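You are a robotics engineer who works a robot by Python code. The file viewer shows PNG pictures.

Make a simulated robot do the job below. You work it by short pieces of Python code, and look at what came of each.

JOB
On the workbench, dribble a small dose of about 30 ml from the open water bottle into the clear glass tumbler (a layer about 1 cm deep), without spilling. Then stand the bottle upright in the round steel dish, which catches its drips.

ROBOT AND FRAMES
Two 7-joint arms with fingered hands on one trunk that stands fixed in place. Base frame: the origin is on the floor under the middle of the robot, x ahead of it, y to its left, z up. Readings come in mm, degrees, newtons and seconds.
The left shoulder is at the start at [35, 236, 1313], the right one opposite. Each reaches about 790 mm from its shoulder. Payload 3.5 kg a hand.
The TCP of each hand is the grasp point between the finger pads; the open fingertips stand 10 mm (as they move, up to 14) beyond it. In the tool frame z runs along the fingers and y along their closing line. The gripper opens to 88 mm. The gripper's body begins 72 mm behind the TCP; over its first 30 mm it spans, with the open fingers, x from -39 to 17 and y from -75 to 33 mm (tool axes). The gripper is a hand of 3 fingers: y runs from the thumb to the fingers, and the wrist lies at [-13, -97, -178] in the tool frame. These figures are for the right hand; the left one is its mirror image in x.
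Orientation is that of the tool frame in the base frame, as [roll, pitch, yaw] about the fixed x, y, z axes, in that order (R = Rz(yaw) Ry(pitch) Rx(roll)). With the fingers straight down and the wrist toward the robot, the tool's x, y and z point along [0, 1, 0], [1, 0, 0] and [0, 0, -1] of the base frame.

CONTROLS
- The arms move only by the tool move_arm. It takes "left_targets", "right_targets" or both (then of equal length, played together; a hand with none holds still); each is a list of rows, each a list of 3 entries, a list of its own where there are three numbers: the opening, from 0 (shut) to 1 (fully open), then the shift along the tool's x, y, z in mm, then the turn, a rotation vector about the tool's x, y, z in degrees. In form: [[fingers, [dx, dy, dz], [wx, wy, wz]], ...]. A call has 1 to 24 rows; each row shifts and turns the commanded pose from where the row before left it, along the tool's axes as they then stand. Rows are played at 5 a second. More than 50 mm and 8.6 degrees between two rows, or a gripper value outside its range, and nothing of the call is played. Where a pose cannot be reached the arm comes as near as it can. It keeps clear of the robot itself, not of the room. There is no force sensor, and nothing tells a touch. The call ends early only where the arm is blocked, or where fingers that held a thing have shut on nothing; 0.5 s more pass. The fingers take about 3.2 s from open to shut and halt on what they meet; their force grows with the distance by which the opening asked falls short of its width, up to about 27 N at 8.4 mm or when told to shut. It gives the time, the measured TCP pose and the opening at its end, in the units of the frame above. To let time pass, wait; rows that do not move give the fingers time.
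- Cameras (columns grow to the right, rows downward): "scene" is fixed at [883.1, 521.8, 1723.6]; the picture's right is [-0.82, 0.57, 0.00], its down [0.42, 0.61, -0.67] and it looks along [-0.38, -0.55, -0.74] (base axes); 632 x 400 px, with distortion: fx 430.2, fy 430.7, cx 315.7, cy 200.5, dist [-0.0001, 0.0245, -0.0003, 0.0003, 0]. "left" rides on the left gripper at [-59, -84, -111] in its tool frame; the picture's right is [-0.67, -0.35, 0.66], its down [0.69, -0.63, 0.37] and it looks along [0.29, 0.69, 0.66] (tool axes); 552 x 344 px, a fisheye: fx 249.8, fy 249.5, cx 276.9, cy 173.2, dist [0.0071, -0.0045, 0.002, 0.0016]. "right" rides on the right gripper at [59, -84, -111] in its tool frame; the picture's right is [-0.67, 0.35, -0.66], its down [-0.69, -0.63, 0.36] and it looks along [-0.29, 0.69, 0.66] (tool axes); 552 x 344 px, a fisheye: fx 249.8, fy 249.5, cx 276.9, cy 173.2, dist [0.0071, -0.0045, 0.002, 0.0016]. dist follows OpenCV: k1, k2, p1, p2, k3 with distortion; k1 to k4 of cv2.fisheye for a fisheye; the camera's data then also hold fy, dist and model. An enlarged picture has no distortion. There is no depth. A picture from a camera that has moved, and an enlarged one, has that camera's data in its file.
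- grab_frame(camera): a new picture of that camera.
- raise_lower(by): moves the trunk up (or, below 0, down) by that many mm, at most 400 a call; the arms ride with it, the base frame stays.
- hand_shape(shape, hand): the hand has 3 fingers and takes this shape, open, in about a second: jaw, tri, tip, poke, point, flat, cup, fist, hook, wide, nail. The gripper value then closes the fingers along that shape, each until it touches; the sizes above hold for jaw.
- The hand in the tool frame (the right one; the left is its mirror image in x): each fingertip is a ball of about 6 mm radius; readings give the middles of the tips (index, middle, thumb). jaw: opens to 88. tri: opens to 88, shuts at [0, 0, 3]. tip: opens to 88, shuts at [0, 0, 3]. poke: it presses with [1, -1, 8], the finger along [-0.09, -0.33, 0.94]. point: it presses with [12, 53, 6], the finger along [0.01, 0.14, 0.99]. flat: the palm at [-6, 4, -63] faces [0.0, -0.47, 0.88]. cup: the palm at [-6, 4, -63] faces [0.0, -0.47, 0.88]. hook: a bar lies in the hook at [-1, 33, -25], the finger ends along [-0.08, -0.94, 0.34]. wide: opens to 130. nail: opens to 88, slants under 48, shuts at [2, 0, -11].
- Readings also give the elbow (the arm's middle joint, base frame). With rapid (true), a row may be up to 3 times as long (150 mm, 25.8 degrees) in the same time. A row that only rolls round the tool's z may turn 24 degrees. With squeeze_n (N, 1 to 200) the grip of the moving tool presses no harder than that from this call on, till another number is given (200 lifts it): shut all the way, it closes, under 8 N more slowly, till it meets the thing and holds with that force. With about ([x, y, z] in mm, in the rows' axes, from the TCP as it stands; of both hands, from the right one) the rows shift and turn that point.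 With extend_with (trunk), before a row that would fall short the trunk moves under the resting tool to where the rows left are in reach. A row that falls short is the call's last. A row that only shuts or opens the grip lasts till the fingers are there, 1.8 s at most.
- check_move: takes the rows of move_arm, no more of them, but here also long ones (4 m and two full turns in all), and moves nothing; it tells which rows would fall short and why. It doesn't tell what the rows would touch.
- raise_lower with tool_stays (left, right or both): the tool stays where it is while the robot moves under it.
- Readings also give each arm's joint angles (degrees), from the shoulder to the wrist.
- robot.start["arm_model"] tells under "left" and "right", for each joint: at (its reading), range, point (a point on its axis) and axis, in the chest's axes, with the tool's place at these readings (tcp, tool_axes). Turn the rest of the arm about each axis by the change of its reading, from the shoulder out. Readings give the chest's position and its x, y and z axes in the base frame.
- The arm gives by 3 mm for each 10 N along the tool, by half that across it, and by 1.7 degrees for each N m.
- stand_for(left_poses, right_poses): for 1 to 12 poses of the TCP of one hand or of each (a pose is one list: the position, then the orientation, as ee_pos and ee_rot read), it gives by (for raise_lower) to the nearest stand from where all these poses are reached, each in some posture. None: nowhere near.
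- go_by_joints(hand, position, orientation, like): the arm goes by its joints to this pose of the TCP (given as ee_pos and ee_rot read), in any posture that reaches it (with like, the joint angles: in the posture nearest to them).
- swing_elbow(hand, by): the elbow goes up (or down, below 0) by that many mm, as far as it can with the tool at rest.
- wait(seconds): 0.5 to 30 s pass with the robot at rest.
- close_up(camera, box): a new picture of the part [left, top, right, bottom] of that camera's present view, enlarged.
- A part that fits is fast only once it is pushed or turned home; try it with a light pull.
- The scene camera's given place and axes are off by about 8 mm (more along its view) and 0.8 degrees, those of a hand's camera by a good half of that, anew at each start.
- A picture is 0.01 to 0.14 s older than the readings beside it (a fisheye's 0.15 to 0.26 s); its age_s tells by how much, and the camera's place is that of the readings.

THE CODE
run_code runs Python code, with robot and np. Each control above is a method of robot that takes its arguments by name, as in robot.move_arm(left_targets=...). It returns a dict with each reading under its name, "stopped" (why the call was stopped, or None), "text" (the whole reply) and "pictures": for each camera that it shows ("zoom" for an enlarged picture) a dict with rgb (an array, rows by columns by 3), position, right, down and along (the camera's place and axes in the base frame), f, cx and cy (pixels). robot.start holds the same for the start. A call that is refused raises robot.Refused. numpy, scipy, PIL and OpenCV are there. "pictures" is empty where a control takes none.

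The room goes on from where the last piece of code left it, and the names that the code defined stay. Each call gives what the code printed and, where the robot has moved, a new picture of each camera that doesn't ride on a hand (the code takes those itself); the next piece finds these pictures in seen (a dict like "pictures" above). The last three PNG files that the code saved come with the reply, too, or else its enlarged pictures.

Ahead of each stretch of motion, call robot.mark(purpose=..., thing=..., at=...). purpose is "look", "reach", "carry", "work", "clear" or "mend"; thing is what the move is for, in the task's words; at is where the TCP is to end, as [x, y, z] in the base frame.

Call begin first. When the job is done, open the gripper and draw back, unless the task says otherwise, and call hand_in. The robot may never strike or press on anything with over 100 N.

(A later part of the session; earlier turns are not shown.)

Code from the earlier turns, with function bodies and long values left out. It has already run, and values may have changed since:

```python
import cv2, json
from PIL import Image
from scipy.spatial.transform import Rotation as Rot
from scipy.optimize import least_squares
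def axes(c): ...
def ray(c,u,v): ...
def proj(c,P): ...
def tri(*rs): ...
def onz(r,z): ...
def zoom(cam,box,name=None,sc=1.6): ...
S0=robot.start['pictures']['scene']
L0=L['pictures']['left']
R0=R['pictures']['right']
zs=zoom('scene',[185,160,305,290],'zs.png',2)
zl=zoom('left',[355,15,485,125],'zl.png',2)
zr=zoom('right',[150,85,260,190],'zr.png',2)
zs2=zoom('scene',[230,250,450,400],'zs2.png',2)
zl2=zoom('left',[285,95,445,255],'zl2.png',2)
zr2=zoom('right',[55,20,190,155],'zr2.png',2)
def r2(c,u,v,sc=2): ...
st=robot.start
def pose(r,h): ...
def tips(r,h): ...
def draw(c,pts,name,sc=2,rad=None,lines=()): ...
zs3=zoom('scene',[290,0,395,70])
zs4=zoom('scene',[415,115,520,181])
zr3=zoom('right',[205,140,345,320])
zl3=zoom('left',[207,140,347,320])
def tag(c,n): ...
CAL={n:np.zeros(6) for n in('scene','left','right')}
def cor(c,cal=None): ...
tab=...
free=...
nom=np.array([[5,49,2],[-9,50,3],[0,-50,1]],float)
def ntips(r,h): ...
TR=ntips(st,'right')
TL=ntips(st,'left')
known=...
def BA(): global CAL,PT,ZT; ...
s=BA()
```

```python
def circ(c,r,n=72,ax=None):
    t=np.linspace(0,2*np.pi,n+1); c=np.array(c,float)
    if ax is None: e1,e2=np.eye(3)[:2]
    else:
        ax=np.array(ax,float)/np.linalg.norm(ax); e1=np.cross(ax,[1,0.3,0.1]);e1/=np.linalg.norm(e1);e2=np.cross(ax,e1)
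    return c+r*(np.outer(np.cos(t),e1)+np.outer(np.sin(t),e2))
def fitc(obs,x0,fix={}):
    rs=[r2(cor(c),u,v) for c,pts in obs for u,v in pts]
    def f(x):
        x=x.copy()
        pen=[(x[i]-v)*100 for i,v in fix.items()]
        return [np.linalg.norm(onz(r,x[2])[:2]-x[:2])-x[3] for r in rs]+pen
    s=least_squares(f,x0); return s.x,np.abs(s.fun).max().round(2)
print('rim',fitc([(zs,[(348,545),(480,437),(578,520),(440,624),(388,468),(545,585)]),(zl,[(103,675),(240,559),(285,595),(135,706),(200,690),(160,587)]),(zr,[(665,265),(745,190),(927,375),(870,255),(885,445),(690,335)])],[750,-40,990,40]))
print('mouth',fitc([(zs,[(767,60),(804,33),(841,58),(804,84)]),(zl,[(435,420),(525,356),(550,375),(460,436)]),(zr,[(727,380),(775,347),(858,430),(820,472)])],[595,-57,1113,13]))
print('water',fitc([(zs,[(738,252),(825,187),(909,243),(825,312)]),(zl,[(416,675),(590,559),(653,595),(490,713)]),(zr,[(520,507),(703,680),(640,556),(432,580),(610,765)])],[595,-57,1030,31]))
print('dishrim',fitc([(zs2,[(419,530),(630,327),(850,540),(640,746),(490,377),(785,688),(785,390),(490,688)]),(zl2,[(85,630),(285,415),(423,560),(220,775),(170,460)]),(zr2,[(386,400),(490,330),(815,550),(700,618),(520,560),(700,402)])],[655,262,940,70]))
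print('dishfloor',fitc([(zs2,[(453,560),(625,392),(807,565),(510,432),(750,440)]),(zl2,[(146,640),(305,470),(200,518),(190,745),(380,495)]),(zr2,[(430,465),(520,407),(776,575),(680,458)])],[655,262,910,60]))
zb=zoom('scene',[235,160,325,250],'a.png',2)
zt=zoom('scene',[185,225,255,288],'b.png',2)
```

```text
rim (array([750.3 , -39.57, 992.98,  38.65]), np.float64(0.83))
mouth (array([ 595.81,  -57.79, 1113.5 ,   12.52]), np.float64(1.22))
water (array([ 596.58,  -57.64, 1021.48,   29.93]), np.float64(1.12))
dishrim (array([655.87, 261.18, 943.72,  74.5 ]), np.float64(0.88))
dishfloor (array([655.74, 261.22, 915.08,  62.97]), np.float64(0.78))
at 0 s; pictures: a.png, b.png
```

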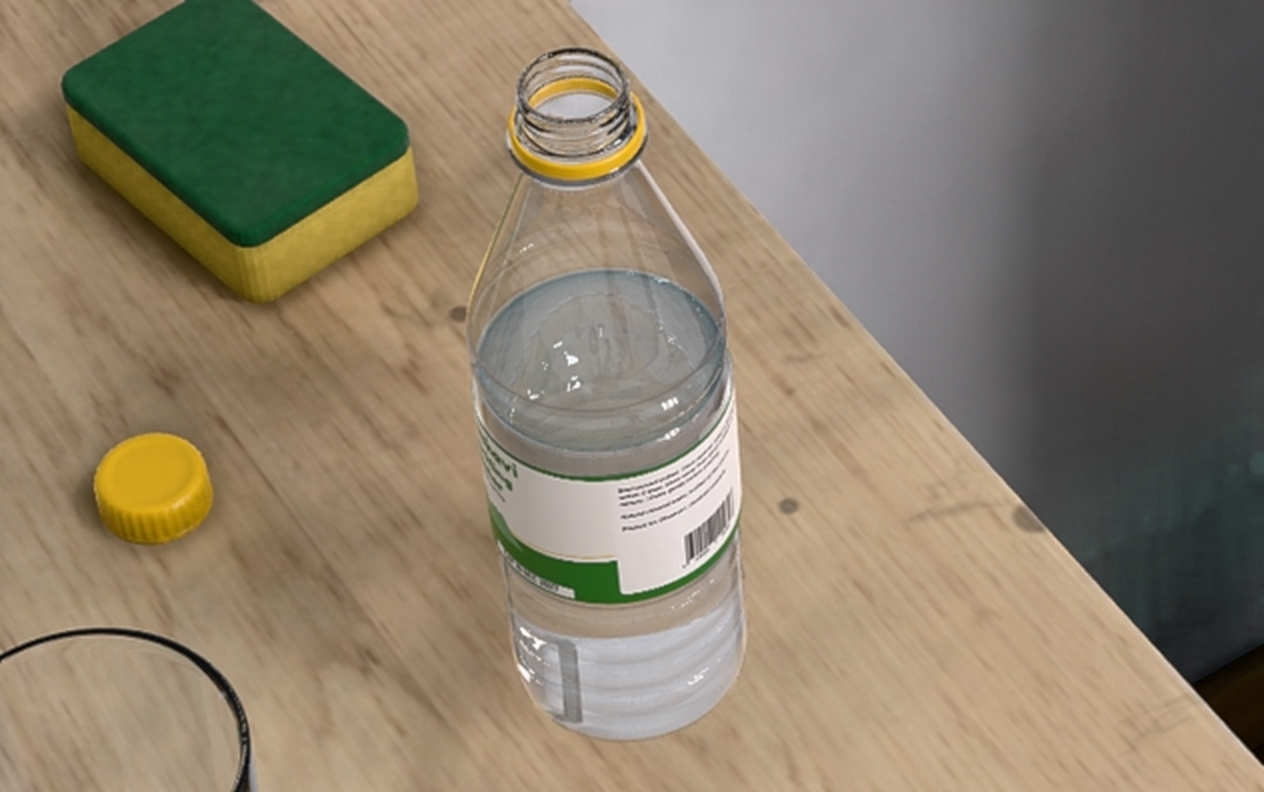

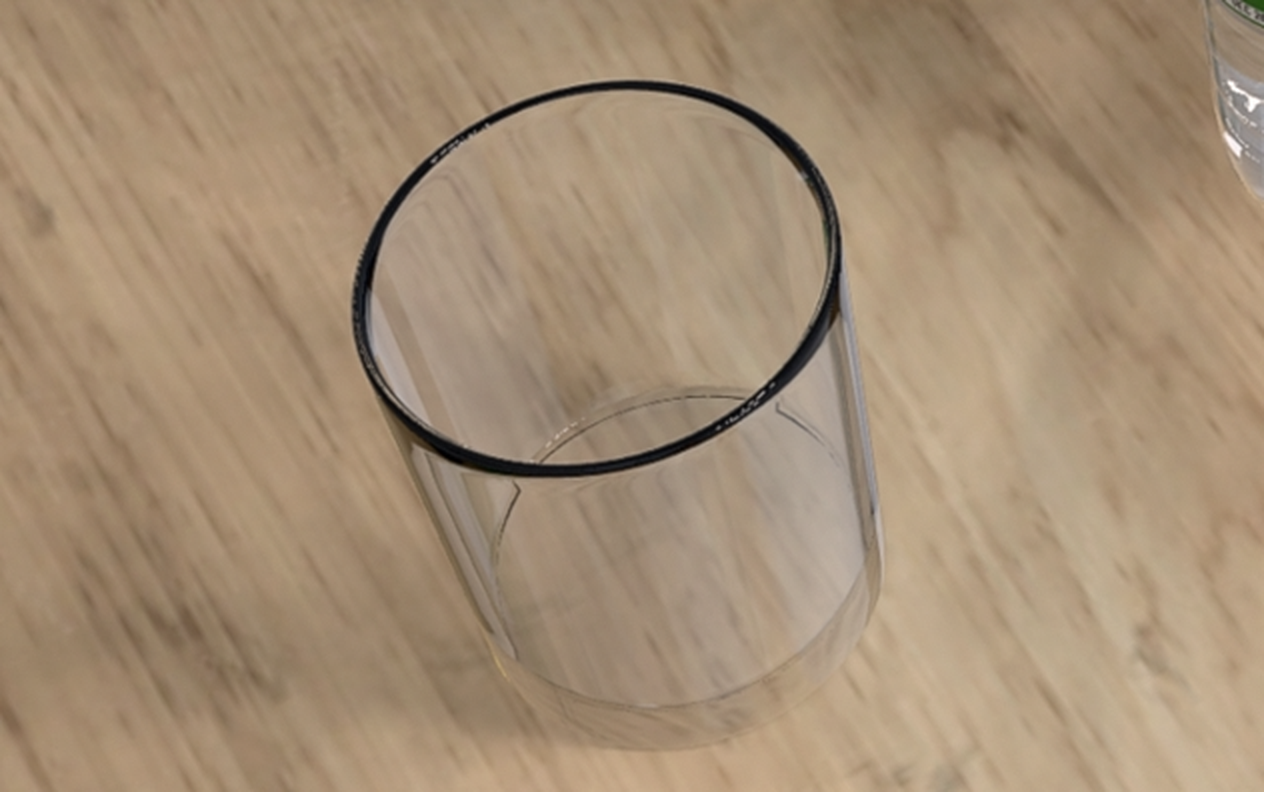

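```python
zb['cam']=zt['cam']='scene'
_zoom=zoom
def zoom(cam,box,name=None,sc=2):
    p=_zoom(cam,box,name,sc); p=dict(p); p['cam']=cam; return p
B0=np.array([596.1,-57.7,ZT]); G0=np.array([750.3,-39.6,ZT]); D0=np.array([655.8,261.2,914.5])
def closest(c,u,v,C):
    o,d=r2(cor(c),u,v); t=-((o-C)[:2]@d[:2])/(d[:2]@d[:2]); p=o+t*d-C; return round(p[2],1),round(np.linalg.norm(p[:2]),1)
def oncyl(c,u,v,C,r,far=False):
    o,d=r2(cor(c),u,v); a=d[:2]@d[:2]; b=(o-C)[:2]@d[:2]; cc=(o-C)[:2]@(o-C)[:2]-r*r
    t=(-b+(1 if far else -1)*np.sqrt(b*b-a*cc))/a; return round((o+t*d-C)[2],1)
for p in [(508,130),(647,125),(520,178),(643,165),(495,235),(680,222),(472,295),(716,282),(468,330),(727,325),(478,420),(736,400),(496,530),(741,520),(511,635),(746,630)]: print(p,closest(zb,*p,B0))
print('zr');
for p in [(410,565),(668,765),(322,675),(560,855),(232,800),(450,940)]: print(p,closest(zr,*p,B0))
print('label',oncyl(zb,600,476,B0,32),oncyl(zb,615,604,B0,32),'shoulder',oncyl(zb,595,410,B0,31),oncyl(zb,595,394,B0,30.5),'bottom',oncyl(zb,632,741,B0,30))
print('label r',oncyl(zr,470,755,B0,32),oncyl(zr,385,848,B0,32),oncyl(zr,520,700,B0,30.5),oncyl(zr,290,940,B0,30))
print('tumbler');
for p in [(380,410),(845,280),(490,650),(884,560)]: print(p,closest(zt,*p,G0))
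print(fitc([(zt,[(497,570),(700,397),(650,706),(560,682),(830,630),(600,415),(820,440)])],[750,-40,912,31],{0:750.3}))
prof=np.array([[0,26],[4,30.5],[10,32],[110,32],[135,31],[145,29],[188,13],[211,12.5]])
for c,n in((zb,'a.png'),(zr,'b.png')): draw(cor(c),None,n,lines=[circ(B0+[0,0,h],r) for h,r in prof])
```

```text
(508, 130) (np.float64(198.8), np.float64(15.6))
(647, 125) (np.float64(196.2), np.float64(16.3))
(520, 178) (np.float64(183.0), np.float64(14.1))
(643, 165) (np.float64(183.3), np.float64(14.6))
(495, 235) (np.float64(165.4), np.float64(21.6))
(680, 222) (np.float64(163.7), np.float64(22.2))
(472, 295) (np.float64(146.3), np.float64(28.8))
(716, 282) (np.float64(142.5), np.float64(29.8))
(468, 330) (np.float64(134.5), np.float64(30.9))
(727, 325) (np.float64(127.1), np.float64(31.8))
(478, 420) (np.float64(101.7), np.float64(31.5))
(736, 400) (np.float64(99.4), np.float64(32.8))
(496, 530) (np.float64(58.8), np.float64(30.9))
(741, 520) (np.float64(52.6), np.float64(32.2))
(511, 635) (np.float64(15.2), np.float64(30.8))
(746, 630) (np.float64(6.6), np.float64(31.6))
zr
(410, 565) (np.float64(105.4), np.float64(32.3))
(668, 765) (np.float64(114.2), np.float64(32.8))
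(322, 675) (np.float64(54.4), np.float64(31.6))
(560, 855) (np.float64(62.9), np.float64(32.3))
(232, 800) (np.float64(-11.8), np.float64(28.9))
(450, 940) (np.float64(4.1), np.float64(30.5))
label 110.8 61.2 shoulder 133.8 138.9 bottom 0.9
label r 109.6 62.9 132.3 2.8
tumbler
(380, 410) (np.float64(74.7), np.float64(39.3))
(845, 280) (np.float64(72.1), np.float64(38.5))
(490, 650) (np.float64(-0.9), np.float64(35.1))
(884, 560) (np.float64(-10.9), np.float64(34.1))
(array([750.3 , -36.52, 915.47,  31.97]), np.float64(1.26))
at 0 s; pictures: a.png, b.png
```

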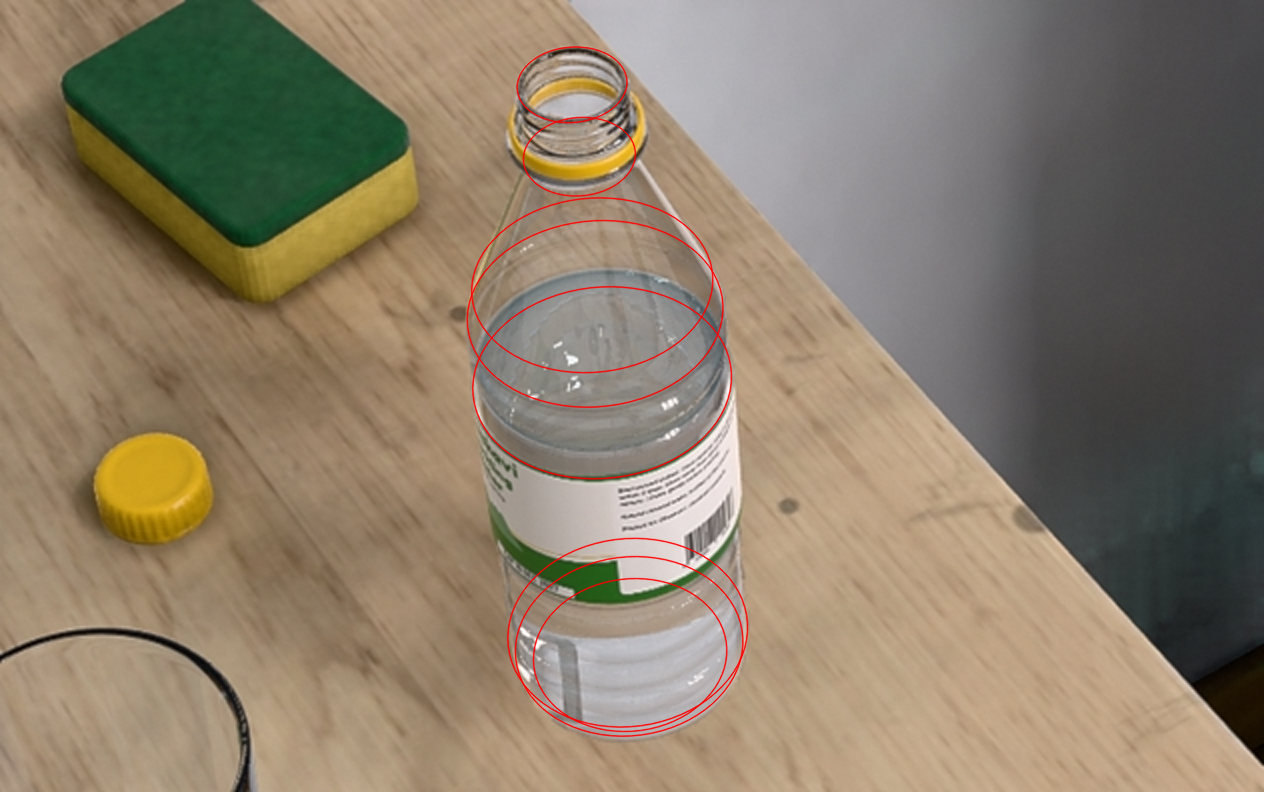

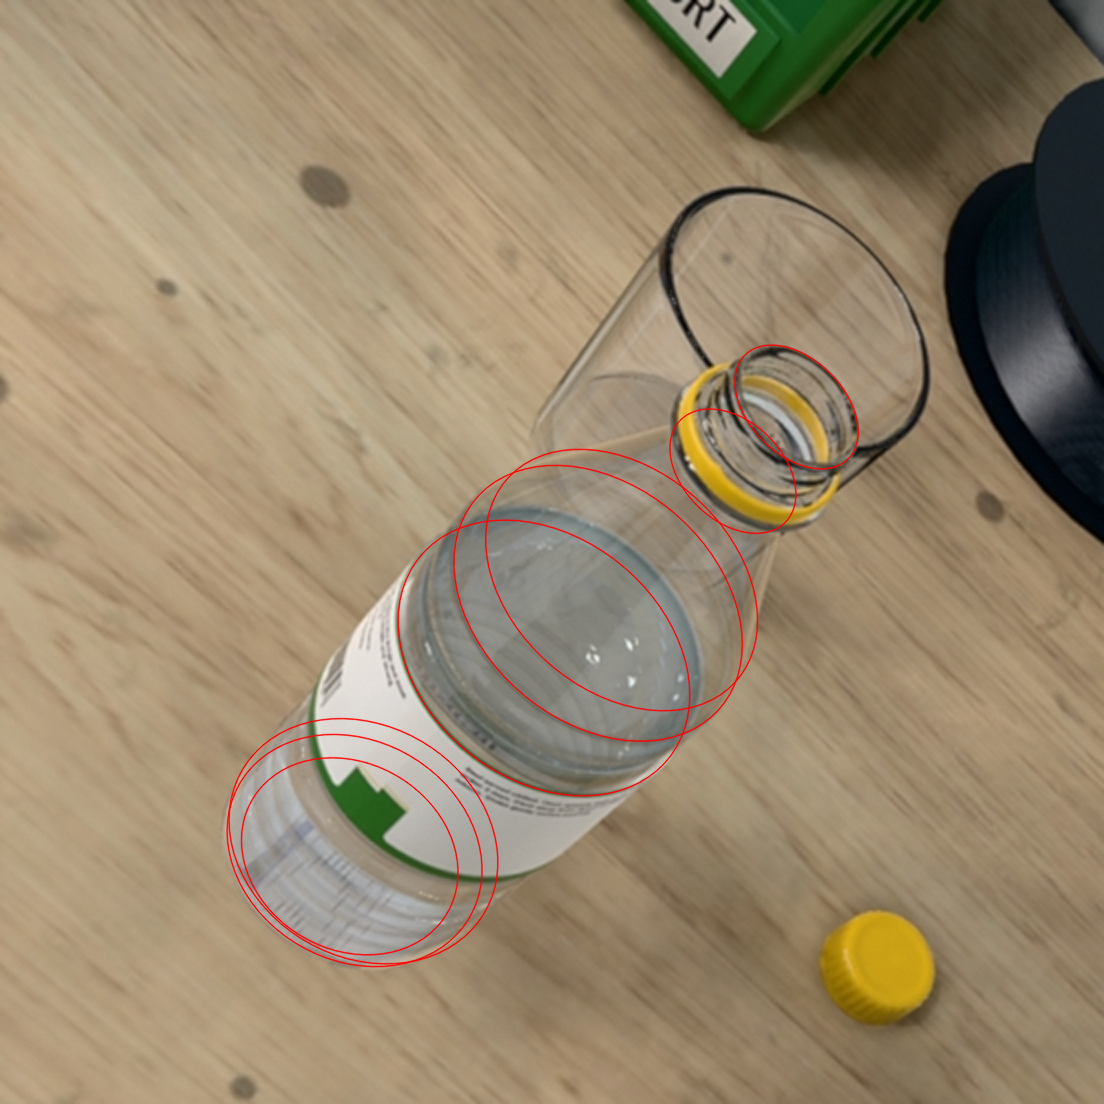

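```python
inner=np.array([[2,26],[5,30],[10,31],[110,31],[135,30.3],[145,28.5],[186,12.3],[192,11],[211,11]])
hh=np.arange(2.25,211,.5); rr=np.interp(hh,*inner.T)
def vol(th,head=0):
    t=np.radians(th); lev=211*np.cos(t)-11*np.sin(t)+head
    s=np.clip((lev-hh*np.cos(t))/np.sin(t)/rr,-1,1)
    A=rr**2*(np.arcsin(s)+s*np.sqrt(1-s*s)+np.pi/2); return A.sum()*.5/1000,(A*hh).sum()/A.sum()
V0=(np.pi*rr[hh<119]**2).sum()*.5/1000; print('V0',V0)
for th in (60,70,74,76,78,79,80,81,82,83,84): print(th,np.round(vol(th),1),round(vol(th,2)[0],1))
pR,RR=pose(st,'right')
for n,a,b in (('thumbIP',(858,439),(352,772)),('iDIP',(458,624),(630,110)),('iPIP',(503,505),(722,66)),('thMCP',(806,292),(680,660))):
    p,e=tri(r2(cor(zs3),*a),r2(cor(zr3),*b)); print(n,(p-pR)@RR,e)
o,d=r2(cor(zs3),553,260); o=(o-pR)@RR; d=d@RR; print('iMCP',o+d*(9-o[0])/d[0])
cS,cL,cR=cor(S0),cor(L0),cor(R0)
print('spool top',tri(ray(cS,102,277),r2(cL,722,52),r2(cR,550,205)))
print('timer',tri(ray(cS,241,395),r2(cL,592,257),r2(cR,341,63)))
print('bin',[onz(ray(cS,*p),z) for p,z in(((190,368),ZT),((163,307),ZT+40),((185,350),ZT+40))])
print('edge',[onz(ray(cS,*p),ZT) for p in((253,139),(488,399),(27,231))], 'orange',onz(ray(cS,337,266),ZT),'spray',onz(ray(cS,150,205),ZT))
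def Rside(h,psi):
    z=np.array([np.cos(np.radians(psi)),np.sin(np.radians(psi)),0]); x=np.array([0,0,1. if h=='right' else -1.]); return np.c_[x,np.cross(z,x),z]
def P6(p,Rm): return [float(v) for v in np.r_[p,Rot.from_matrix(Rm).as_euler('xyz',degrees=True)]]
def tiltR(az,th):
    a=np.radians(az); return Rot.from_rotvec(np.radians(th)*np.array([-np.sin(a),np.cos(a),0])).as_matrix()
HG=92
for h,pg,pp,az,pd in(('left',-50,-40,-75,-35),('right',50,40,80,70)):
    Rp=tiltR(az,81)@Rside(h,pp); up=tiltR(az,81)[:,2]
    ps=[P6(B0+[0,0,HG],Rside(h,pg)),P6(G0+[0,0,125]-up*125,Rp),P6(D0+[0,0,HG],Rside(h,pd))]
    print(h,np.array(ps)); print(robot.stand_for(**{h+'_poses':ps})['text'])
```

```text
V0 350.87327978686045
60 [480.5  83.4] 483.7
70 [452.2  79.3] 460.2
74 [426.5  76.5] 437.7
76 [407.5  74.9] 420.8
78 [381.5  73.4] 397.7
79 [365.  73.] 382.9
80 [346.4  72.8] 365.5
81 [326.3  72.7] 346.3
82 [305.3  72.8] 325.8
83 [283.6  73.1] 304.5
84 [261.4  73.5] 282.6
thumbIP [  8.53 -44.89 -16.66] [0.0, 0.0]
iDIP [ 11.69  43.76 -10.38] [0.0, 0.0]
iPIP [ 13.54  36.36 -30.57] [0.1, 0.1]
thMCP [  3.03 -35.05 -43.85] [0.0, 0.0]
iMCP [  9.    24.16 -67.44]
spool top (array([ 968.99, -127.52,  957.38]), [2.1, 4.4, 3.9])
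timer (array([843.28, 237.93, 959.52]), [1.9, 0.7, 2.2])
bin [array([898.35, 118.67, 902.67]), array([893.36,  -4.28, 942.67]), array([891.81, 102.03, 942.67])]
edge [array([ 479.11, -402.67,  902.67]), array([480.63, 469.82, 902.67]), array([1086.79, -405.15,  902.67])] orange [536.69  91.01 902.67] spray [ 817.6  -321.49  902.67]
solution.py:74: UserWarning: Gimbal lock detected. Setting third angle to zero since it is not possible to uniquely determine all angles.
left [[ 596.1   -57.7   994.67   50.     90.      0.  ]
 [ 718.35   79.65 1008.12  145.      9.    105.  ]
 [ 655.8   261.2  1006.5    35.     90.      0.  ]]
by: -200.0
right [[ 596.1   -57.7   994.67 -130.    -90.      0.  ]
 [ 728.86 -161.19 1008.12  140.     -9.     80.  ]
 [ 655.8   261.2  1006.5  -110.    -90.      0.  ]]
by: -300.0
at 0 s; pictures: scene
```

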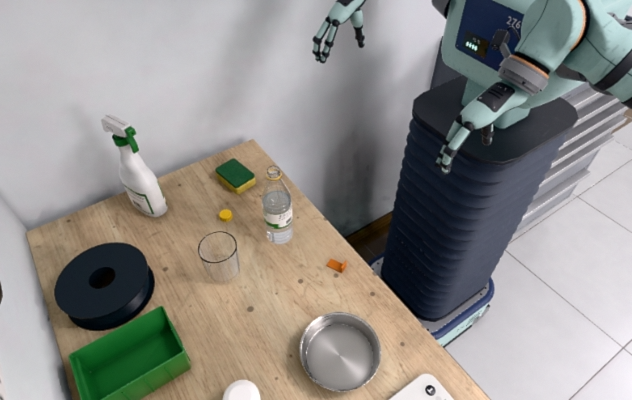

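```python
import warnings; warnings.filterwarnings('ignore')
AM=st['arm_model']['left']
def fk(q,r=st,dz=0):
    Rm=np.eye(3);t=np.zeros(3);pts=[]
    for i in range(7):
        a=np.array(AM['axis'][i]);p=np.array(AM['point'][i]); pts.append(Rm@p+t)
        Ri=Rot.from_rotvec(a/np.linalg.norm(a)*np.radians(q[i]-AM['at'][i])).as_matrix()
        t=Rm@(p-Ri@p)+t; Rm=Rm@Ri
    C=np.array(r['chest axes']).T; c=np.array(r['chest position'])+[0,0,dz]
    return C@(Rm@AM['tcp']+t)+c, C@Rm@np.array(AM['tool_axes']).T, np.array(pts)@C.T+c
q0=np.array(st['left_joint angles']); print(fk(q0))
for e in (2,10,20,30,45,60,90,128):
    q=q0.copy();q[3]=e;P=fk(q)[2];print(e,np.linalg.norm(P[5]-P[1]).round())
W=np.array([13,-97,-178.])
for dz in(-200,-240):
  sh=np.array([34,236,1314+dz])
  for psi in(-40,-50,-60): w=B0+[0,0,HG]+Rside('left',psi)@W; print('grasp',psi,w,np.linalg.norm(w-sh).round())
  for psi in(-20,-35,-50): w=D0+[0,0,HG]+Rside('left',psi)@W; print('dish',psi,w,np.linalg.norm(w-sh).round())
  for az in(-90,-75,-60):
    for rel in(25,40,53):
        Rp=tiltR(az,81)@Rside('left',az+rel); p=G0+[0,0,125]-tiltR(az,81)[:,2]*125; w=p+Rp@W
        print('pour',az,az+rel,w,np.linalg.norm(w-sh).round(),'cam',p+Rp@[-59,-84,-111])
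```

```text
(array([ 406.47,  224.84, 1273.66]), array([[-0.,  1.,  0.],
       [ 1.,  0., -0.],
       [-0.,  0., -1.]]), array([[  14.85,  172.09, 1299.64],
       [  34.04,  235.39, 1312.44],
       [  76.85,  314.39, 1321.76],
       [ 198.62,  485.37, 1356.78],
       [ 250.52,  413.92, 1394.12],
       [ 309.25,  237.57, 1451.31],
       [ 342.39,  237.56, 1407.45]]))
2 588.0
10 590.0
20 588.0
30 582.0
45 565.0
60 537.0
90 456.0
128 310.0
grasp -40 [397.39 -17.59 981.67] 462.0
grasp -50 [407.38  16.31 981.67] 453.0
grasp -60 [423.1   47.95 981.67] 452.0
dish -20 [455.36 230.93 993.5 ] 438.0
dish -35 [454.35 283.84 993.5 ] 440.0
dish -50 [467.08 335.21 993.5 ] 460.0
pour -90 -65 [ 587.16  115.52 1124.93] 566.0 cam [ 627.26   35.77 1081.64]
pour -90 -50 [ 561.58  108.28 1079.18] 544.0 cam [ 614.6    30.44 1048.  ]
pour -90 -37 [ 549.77  101.34 1035.37] 539.0 cam [ 611.1    25.54 1017.06]
pour -75 -50 [ 552.57   68.02 1124.93] 545.0 cam [ 611.94    1.36 1081.64]
pour -75 -35 [ 529.73   54.39 1079.18] 529.0 cam [ 601.1    -7.07 1048.  ]
pour -75 -22 [ 520.12   44.64 1035.37] 528.0 cam [ 598.98  -12.7  1017.06]
pour -60 -35 [ 531.46   13.17 1124.93] 545.0 cam [ 606.06  -35.85 1081.64]
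pour -60 -20 [ 512.92   -5.9  1079.18] 538.0 cam [ 597.76  -46.79 1048.  ]
pour -60 -7 [ 506.16  -17.81 1035.37] 542.0 cam [ 597.18  -52.78 1017.06]
grasp -40 [397.39 -17.59 981.67] 453.0
grasp -50 [407.38  16.31 981.67] 443.0
grasp -60 [423.1   47.95 981.67] 442.0
dish -20 [455.36 230.93 993.5 ] 429.0
dish -35 [454.35 283.84 993.5 ] 431.0
dish -50 [467.08 335.21 993.5 ] 452.0
pour -90 -65 [ 587.16  115.52 1124.93] 568.0 cam [ 627.26   35.77 1081.64]
pour -90 -50 [ 561.58  108.28 1079.18] 543.0 cam [ 614.6    30.44 1048.  ]
pour -90 -37 [ 549.77  101.34 1035.37] 534.0 cam [ 611.1    25.54 1017.06]
pour -75 -50 [ 552.57   68.02 1124.93] 547.0 cam [ 611.94    1.36 1081.64]
pour -75 -35 [ 529.73   54.39 1079.18] 528.0 cam [ 601.1    -7.07 1048.  ]
pour -75 -22 [ 520.12   44.64 1035.37] 524.0 cam [ 598.98  -12.7  1017.06]
pour -60 -35 [ 531.46   13.17 1124.93] 547.0 cam [ 606.06  -35.85 1081.64]
pour -60 -20 [ 512.92   -5.9  1079.18] 537.0 cam [ 597.76  -46.79 1048.  ]
pour -60 -7 [ 506.16  -17.81 1035.37] 537.0 cam [ 597.18  -52.78 1017.06]
at 0 s; pictures: none, as the robot has not moved
```

```python
from scipy.spatial.transform import Slerp
ZC=-4
Rg=Rside('left',-45); pg=B0+[0,0,HG]-Rg[:,2]*ZC
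robot.mark(purpose='reach',thing='open water bottle',at=[float(v) for v in pg])
r=robot.raise_lower(by=-200); print(r['text'])
def rows(p,Rm,poses,g):
    out=[]
    for p1,R1 in poses:
        out.append([float(g),[float(v) for v in Rm.T@(p1-p)],[float(v) for v in np.degrees(Rot.from_matrix(Rm.T@R1).as_rotvec())]]); p,Rm=p1,R1
    return out
def slerp(Ra,Rb,s): return Ra@Rot.from_rotvec(s*Rot.from_matrix(Ra.T@Rb).as_rotvec()).as_matrix()
def bez(P,t):
    P=[np.array(p,float) for p in P]
    while len(P)>1: P=[(1-t)*a+t*b for a,b in zip(P,P[1:])]
    return P[0]
def ease(n,a=.25,b=.25):
    t=(np.arange(n)+.5)/n; v=np.minimum(1,np.minimum(t/max(a,1e-6),(1-t)/max(b,1e-6))); return np.cumsum(v)/v.sum()
def mx(rw): return [round(float(np.linalg.norm(x[1])),1) for x in rw],[round(float(np.linalg.norm(x[2])),1) for x in rw]
pc,Rc=pose(r,'left')
pre=pg-Rg[:,2]*70
path=[(bez([pc,pc+[20,-60,0],pre-Rg[:,2]*70,pre],s),slerp(Rc,Rg,s)) for s in ease(17,.2,.25)]
rw=rows(pc,Rc,path+[(pg,Rg)],1); print(mx(rw))
print(robot.check_move(left_targets=rw)['text'])
```

```text
time_s: 3.4
left_ee_pos: [412.8, 226.8, 1112.0]
left_ee_rot: [-179.4, 0.0, 90.1]
left_opening: 87.6
left_shape: jaw
left_fingertips: [[-5.4, 48.8, 3.3], [8.9, 50.4, 2.4], [0.6, -49.4, 0.9]]
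left_joint angles: [88.1, 89.4, -48.6, 135.9, 116.1, -103.5, 102.7]
left_elbow: [200.3, 496.2, 1239.0]
right_ee_pos: [388.5, -110.9, 1115.9]
right_ee_rot: [-179.3, -0.2, 90.1]
right_opening: 87.6
right_shape: jaw
right_fingertips: [[5.1, 48.4, 2.1], [-8.7, 50.7, 2.4], [-0.1, -50.8, 1.6]]
right_joint angles: [149.8, 68.1, -111.0, 136.1, 111.5, -76.0, 117.0]
right_elbow: [214.3, -386.6, 1394.3]
trunk travel left (down, up): [-226.0, 229.0]
chest position: [14.3, 0.1, 1147.8]
chest axes: [[0.9898, -0.0003, -0.1422], [0.0003, 1.0, -0.0004], [0.1422, 0.0004, 0.9898]]
stopped: the arm was blocked; the commanded pose is now the measured one
the right hand was carried 13.0 mm aside
([2.1, 6.8, 12.6, 19.7, 22.4, 24.5, 26.1, 27.0, 27.2, 26.9, 25.8, 24.2, 22.1, 16.3, 10.5, 5.9, 1.9, 70.0], [1.1, 3.3, 5.5, 7.5, 7.5, 7.5, 7.5, 7.5, 7.5, 7.5, 7.5, 7.5, 7.5, 6.1, 4.4, 2.6, 0.9, 0.0])
every row is in reach
left fingertips at the last pose, as now bent (base frame): [[633.0, -28.0, 1002.0], [635.0, -28.0, 988.0], [563.0, -97.0, 997.0]]
at 3 s; pictures: scene
```

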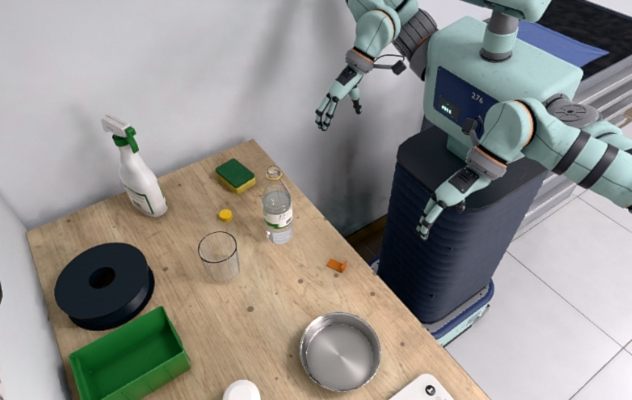

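```python
r1=r
za=zoom('scene',[320,190,420,270],'a.png',1.5)
zc_=zoom('scene',[290,0,470,120],'b.png',1.5)
R1=dict(robot.grab_frame(camera='right')['pictures']['right']);R1['cam']='right'
L1=dict(robot.grab_frame(camera='left')['pictures']['left']);L1['cam']='left'
Image.fromarray(np.vstack([R1['rgb'],L1['rgb']])).resize((1104,1376),Image.LANCZOS).save('c.png')
print([onz(ray(cS,*p),0) for p in((360,252),(388,235))])
```

```text
[array([  14.77, -378.79,    0.  ]), array([-165.49, -381.37,    0.  ])]
at 3 s; pictures: a.png, b.png, c.png
```

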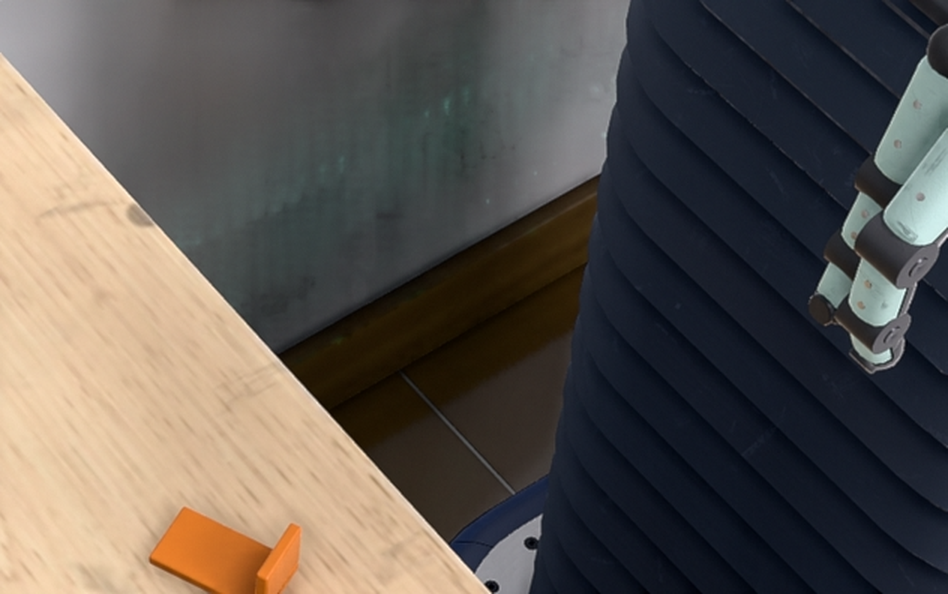

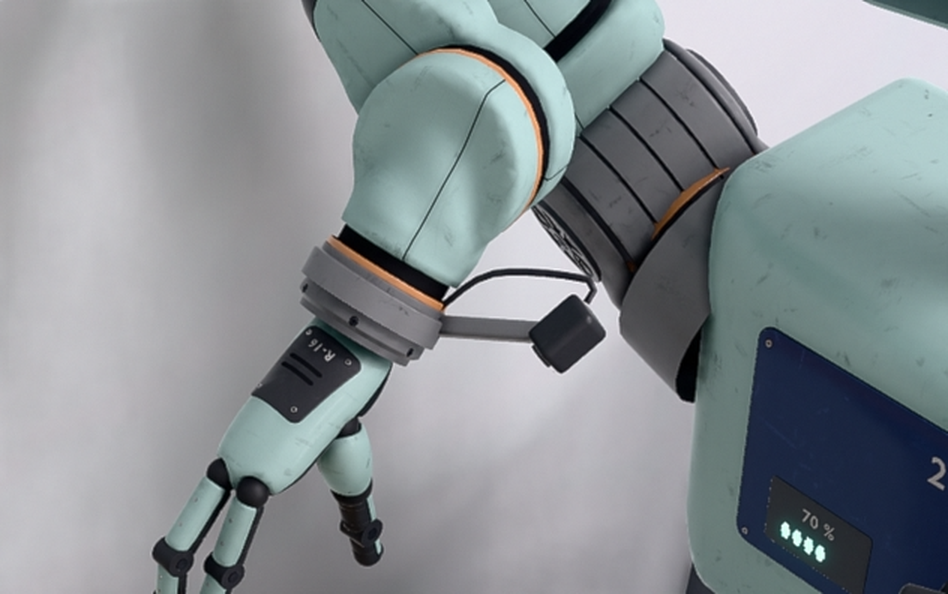

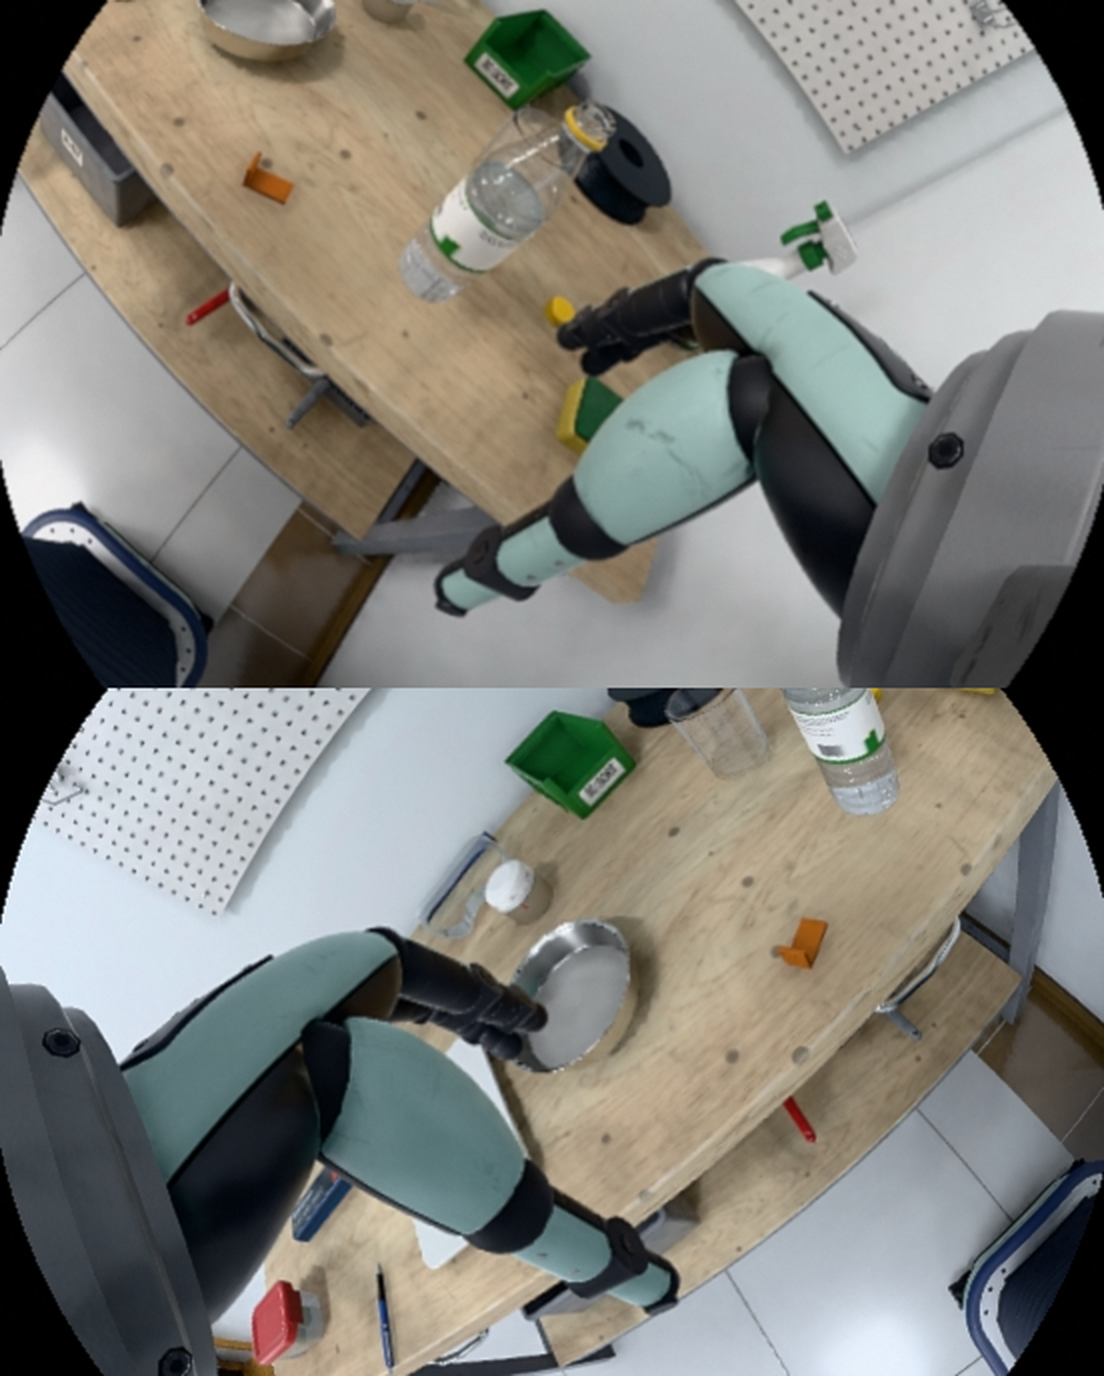

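```python
print('skirting foot',[onz(r2(cor(za),*p,sc=1.5),0) for p in((401,372),(585,265))])
def fk(q,r,h='left'):
    AM=st['arm_model'][h]
    Rm=np.eye(3);t=np.zeros(3);pts=[]
    for i in range(7):
        a=np.array(AM['axis'][i]);p=np.array(AM['point'][i]); pts.append(Rm@p+t)
        Ri=Rot.from_rotvec(a/np.linalg.norm(a)*np.radians(q[i]-AM['at'][i])).as_matrix()
        t=Rm@(p-Ri@p)+t; Rm=Rm@Ri
    C=np.array(r['chest axes']).T; c=np.array(r['chest position'])
    return C@(Rm@AM['tcp']+t)+c, C@Rm@np.array(AM['tool_axes']).T, np.array(pts)@C.T+c
qr=np.array(r1['right_joint angles']); p_,R_,P_=fk(qr,r1,'right'); print(p_,P_[3])
for up in(15,25,35,45,55):
    def f(q):
        p,Rm,P=fk(q,r1,'right'); return np.r_[p-p_,100*Rot.from_matrix(R_.T@Rm).as_rotvec(),P[3][2]-P_[3][2]-up]
    s=least_squares(f,qr); print(up,s.x,fk(s.x,r1,'right')[2][3])
sh=fk(np.array(r1['left_joint angles']),r1)[2][1]; print(sh)
for az in(-90,-78):
    for rel in(35,43,53):
        Rp=tiltR(az,81)@Rside('left',az+rel); p=G0+[0,0,125]-tiltR(az,81)[:,2]*120; w=p+Rp@W
        print('pour',az,az+rel,w,np.linalg.norm(w-sh).round())
```

```text
skirting foot [array([ -30.36, -434.89,    0.  ]), array([-191.74, -435.79,    0.  ])]
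[ 384.95 -111.34 1117.57] [ 213.2  -384.91 1391.9 ]
15 [ 155.54   66.27 -117.73  135.94  110.8   -70.36  114.99] [ 200.35 -374.66 1406.9 ]
25 [ 159.29   64.7  -122.18  135.81  110.45  -66.39  113.54] [ 191.23 -366.47 1416.9 ]
35 [ 162.99   62.8  -126.59  135.66  110.22  -62.18  111.98] [ 181.57 -356.96 1426.9 ]
45 [ 166.64   60.52 -131.    135.51  110.16  -57.68  110.22] [ 171.21 -345.8  1436.9 ]
55 [ 170.27   57.78 -135.45  135.34  110.34  -52.74  108.17] [ 159.95 -332.48 1446.9 ]
[  74.24  234.08 1159.  ]
pour -90 -55 [ 568.75  105.87 1095.93] 515.0
pour -90 -47 [ 557.96  101.78 1070.1 ] 509.0
pour -90 -37 [ 549.77   96.4  1036.15] 510.0
pour -78 -43 [ 542.47   64.94 1095.93] 502.0
pour -78 -35 [ 532.77   58.7  1070.1 ] 499.0
pour -78 -25 [ 525.87   51.74 1036.15] 502.0
at 3 s; pictures: none, as the robot has not moved
```

```python
robot.mark(purpose='mend',thing='right elbow off the side wall',at=r1['right_ee_pos'])
r=robot.swing_elbow(hand='right',by=30); print(r['text'])
```

```text
time_s: 4.3
left_ee_pos: [412.6, 226.8, 1112.6]
left_ee_rot: [-179.5, 0.0, 90.0]
left_opening: 87.6
left_shape: jaw
left_fingertips: [[-5.4, 48.8, 3.3], [8.9, 50.4, 2.4], [0.6, -49.4, 0.9]]
left_joint angles: [88.1, 89.2, -48.6, 135.8, 116.1, -103.6, 102.8]
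left_elbow: [200.3, 496.2, 1239.0]
right_ee_pos: [387.7, -111.7, 1116.6]
right_ee_rot: [-179.3, -0.3, 90.1]
right_opening: 87.6
right_shape: jaw
right_fingertips: [[5.1, 48.4, 2.1], [-8.7, 50.7, 2.4], [-0.1, -50.8, 1.6]]
right_joint angles: [160.2, 64.5, -123.4, 135.8, 110.4, -65.3, 113.0]
right_elbow: [191.9, -361.6, 1417.7]
trunk travel left (down, up): [-226.0, 229.0]
chest position: [14.7, 0.1, 1148.4]
chest axes: [[0.99, -0.0001, -0.1414], [0.0, 1.0, -0.0006], [0.1414, 0.0006, 0.99]]
at 4 s; pictures: scene
```

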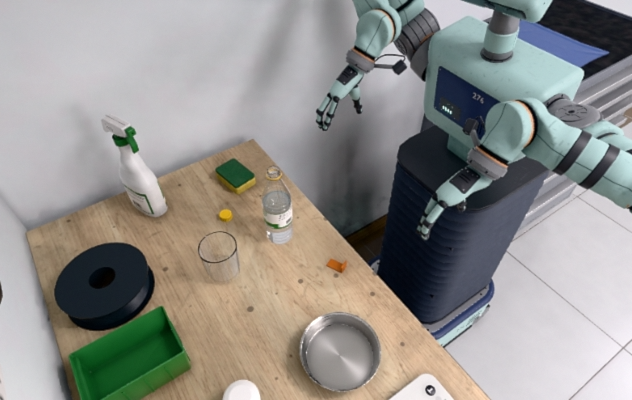

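```python
pc,Rc=pose(r,'left')
Rg=Rside('left',-48); pg=B0+[0,0,HG]-Rg[:,2]*ZC
pre=pg-Rg[:,2]*60
path=[(bez([pc,pc+[50,-50,-20],pre-Rg[:,2]*70,pre],s),slerp(Rc,Rg,s)) for s in ease(17,.2,.25)]
AZ=-80; PSI=-38
Rp=tiltR(AZ,83)@Rside('left',PSI); pp=G0+[0,0,125]-tiltR(AZ,83)[:,2]*122
Rm_=tiltR(AZ,40)@Rside('left',PSI)
chk=rows(pc,Rc,path+[(pg,Rg),(np.array([670,50,1040]),Rside('left',PSI)),(np.array([725,70,1030]),Rm_),(pp,Rp),(np.array([700,120,1060]),Rside('left',PSI)),(D0+[0,0,HG+55],Rside('left',-35)),(D0+[0,0,HG],Rside('left',-35))],1)
t=robot.check_move(left_targets=chk)['text'];print(t)
print(np.array([p+Rm@W for p,Rm in path]))
def go(poses,g,**kw):
    global pc,Rc,r
    rw=rows(pc,Rc,poses,g); r=robot.move_arm(left_targets=rw,**kw)
    pm,Rm=pose(r,'left'); pc,Rc=poses[-1]
    print('t',r['time_s'],'stopped',r['stopped'],'pos',pm,'err',pm-pc,np.degrees(Rot.from_matrix(Rm@Rc.T).as_rotvec()),'open',r['left_opening'])
    print('  q',r['left_joint angles'],'elbow',r['left_elbow'],'R elbow',r['right_elbow'],'chest',r['chest position'])
    if r['stopped']: print(r['text']); pc,Rc=pm,Rm
    return r
def grab(cam):
    c=dict(robot.grab_frame(camera=cam)['pictures'][cam]);c['cam']=cam;return c
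if t.startswith('every row is in reach'):
    robot.mark(purpose='reach',thing='open water bottle',at=[float(v) for v in pg])
    go(path,1)
    L2=grab('left'); draw(cor(L2),None,'a.png',lines=[circ(B0+[0,0,h],rr_) for h,rr_ in((4,30.5),(62,32),(110,32),(211,12.5))])
```

```text
every row is in reach
left fingertips at the last pose, as now bent (base frame): [[684.0, 300.0, 1014.0], [685.0, 301.0, 1000.0], [626.0, 220.0, 1008.0]]
[[ 317.58  240.44 1289.89]
 [ 318.8   241.83 1284.61]
 [ 320.67  242.41 1273.89]
 [ 322.96  239.89 1255.81]
 [ 325.1   233.75 1234.24]
 [ 327.23  224.27 1209.84]
 [ 329.51  211.75 1183.27]
 [ 332.08  196.5  1155.25]
 [ 335.07  178.89 1126.47]
 [ 338.62  159.33 1097.69]
 [ 342.84  138.25 1069.64]
 [ 347.84  116.12 1043.08]
 [ 353.73   93.45 1018.75]
 [ 359.29   74.77 1000.93]
 [ 363.67   61.61  989.68]
 [ 366.47   53.85  983.58]
 [ 367.44   51.29  981.67]]
t 8.6 stopped None pos [556.5 -14.4 996.1] err [-2.13  1.68  1.43] [ 0.3  -0.05 -0.1 ] open 87.8
  q [32.1, 11.9, -38.4, 108.7, -23.1, -59.4, 160.2] elbow [202.4, 264.5, 879.6] R elbow [191.9, -361.6, 1417.7] chest [14.5, -0.6, 1149.2]
at 9 s; pictures: scene, a.png
```

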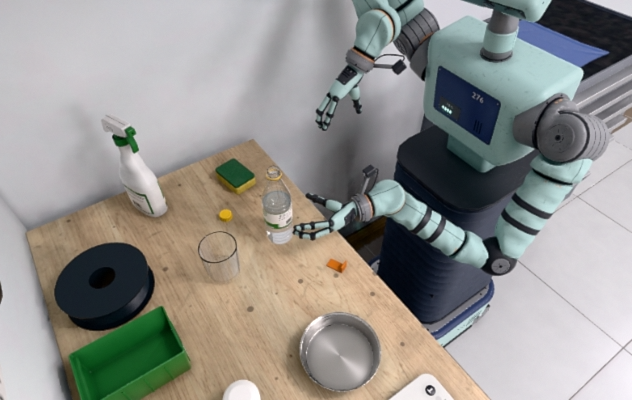

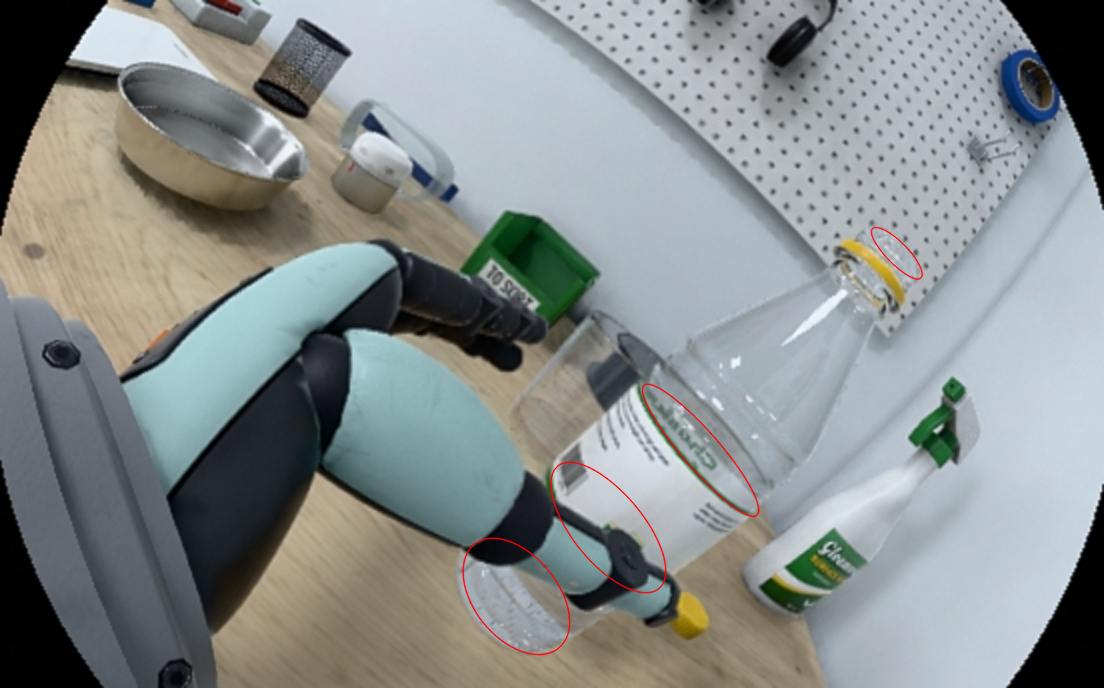

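```python
r2_=r
zl4=zoom('left',[225,105,475,335]); 
prof=np.array([[4,30.5],[62,32],[110,32],[119,30.5],[135,31],[145,29],[188,13],[211,12.5]])
draw(cor(zl4),None,'a.png',lines=[circ(B0+[0,0,h],rr_) for h,rr_ in prof])
zl5=zoom('left',[50,20,165,115]); draw(cor(zl5),None,'b.png',lines=[circ(D0,63),circ([D0[0],D0[1],943.7],74.5),circ([D0[0],D0[1],ZT],63)])
zs5=zoom('scene',[245,160,400,258]); draw(cor(zs5),ntips(r,'left'),'c.png',rad=6)
```

```text
at 9 s; pictures: a.png, b.png, c.png
```

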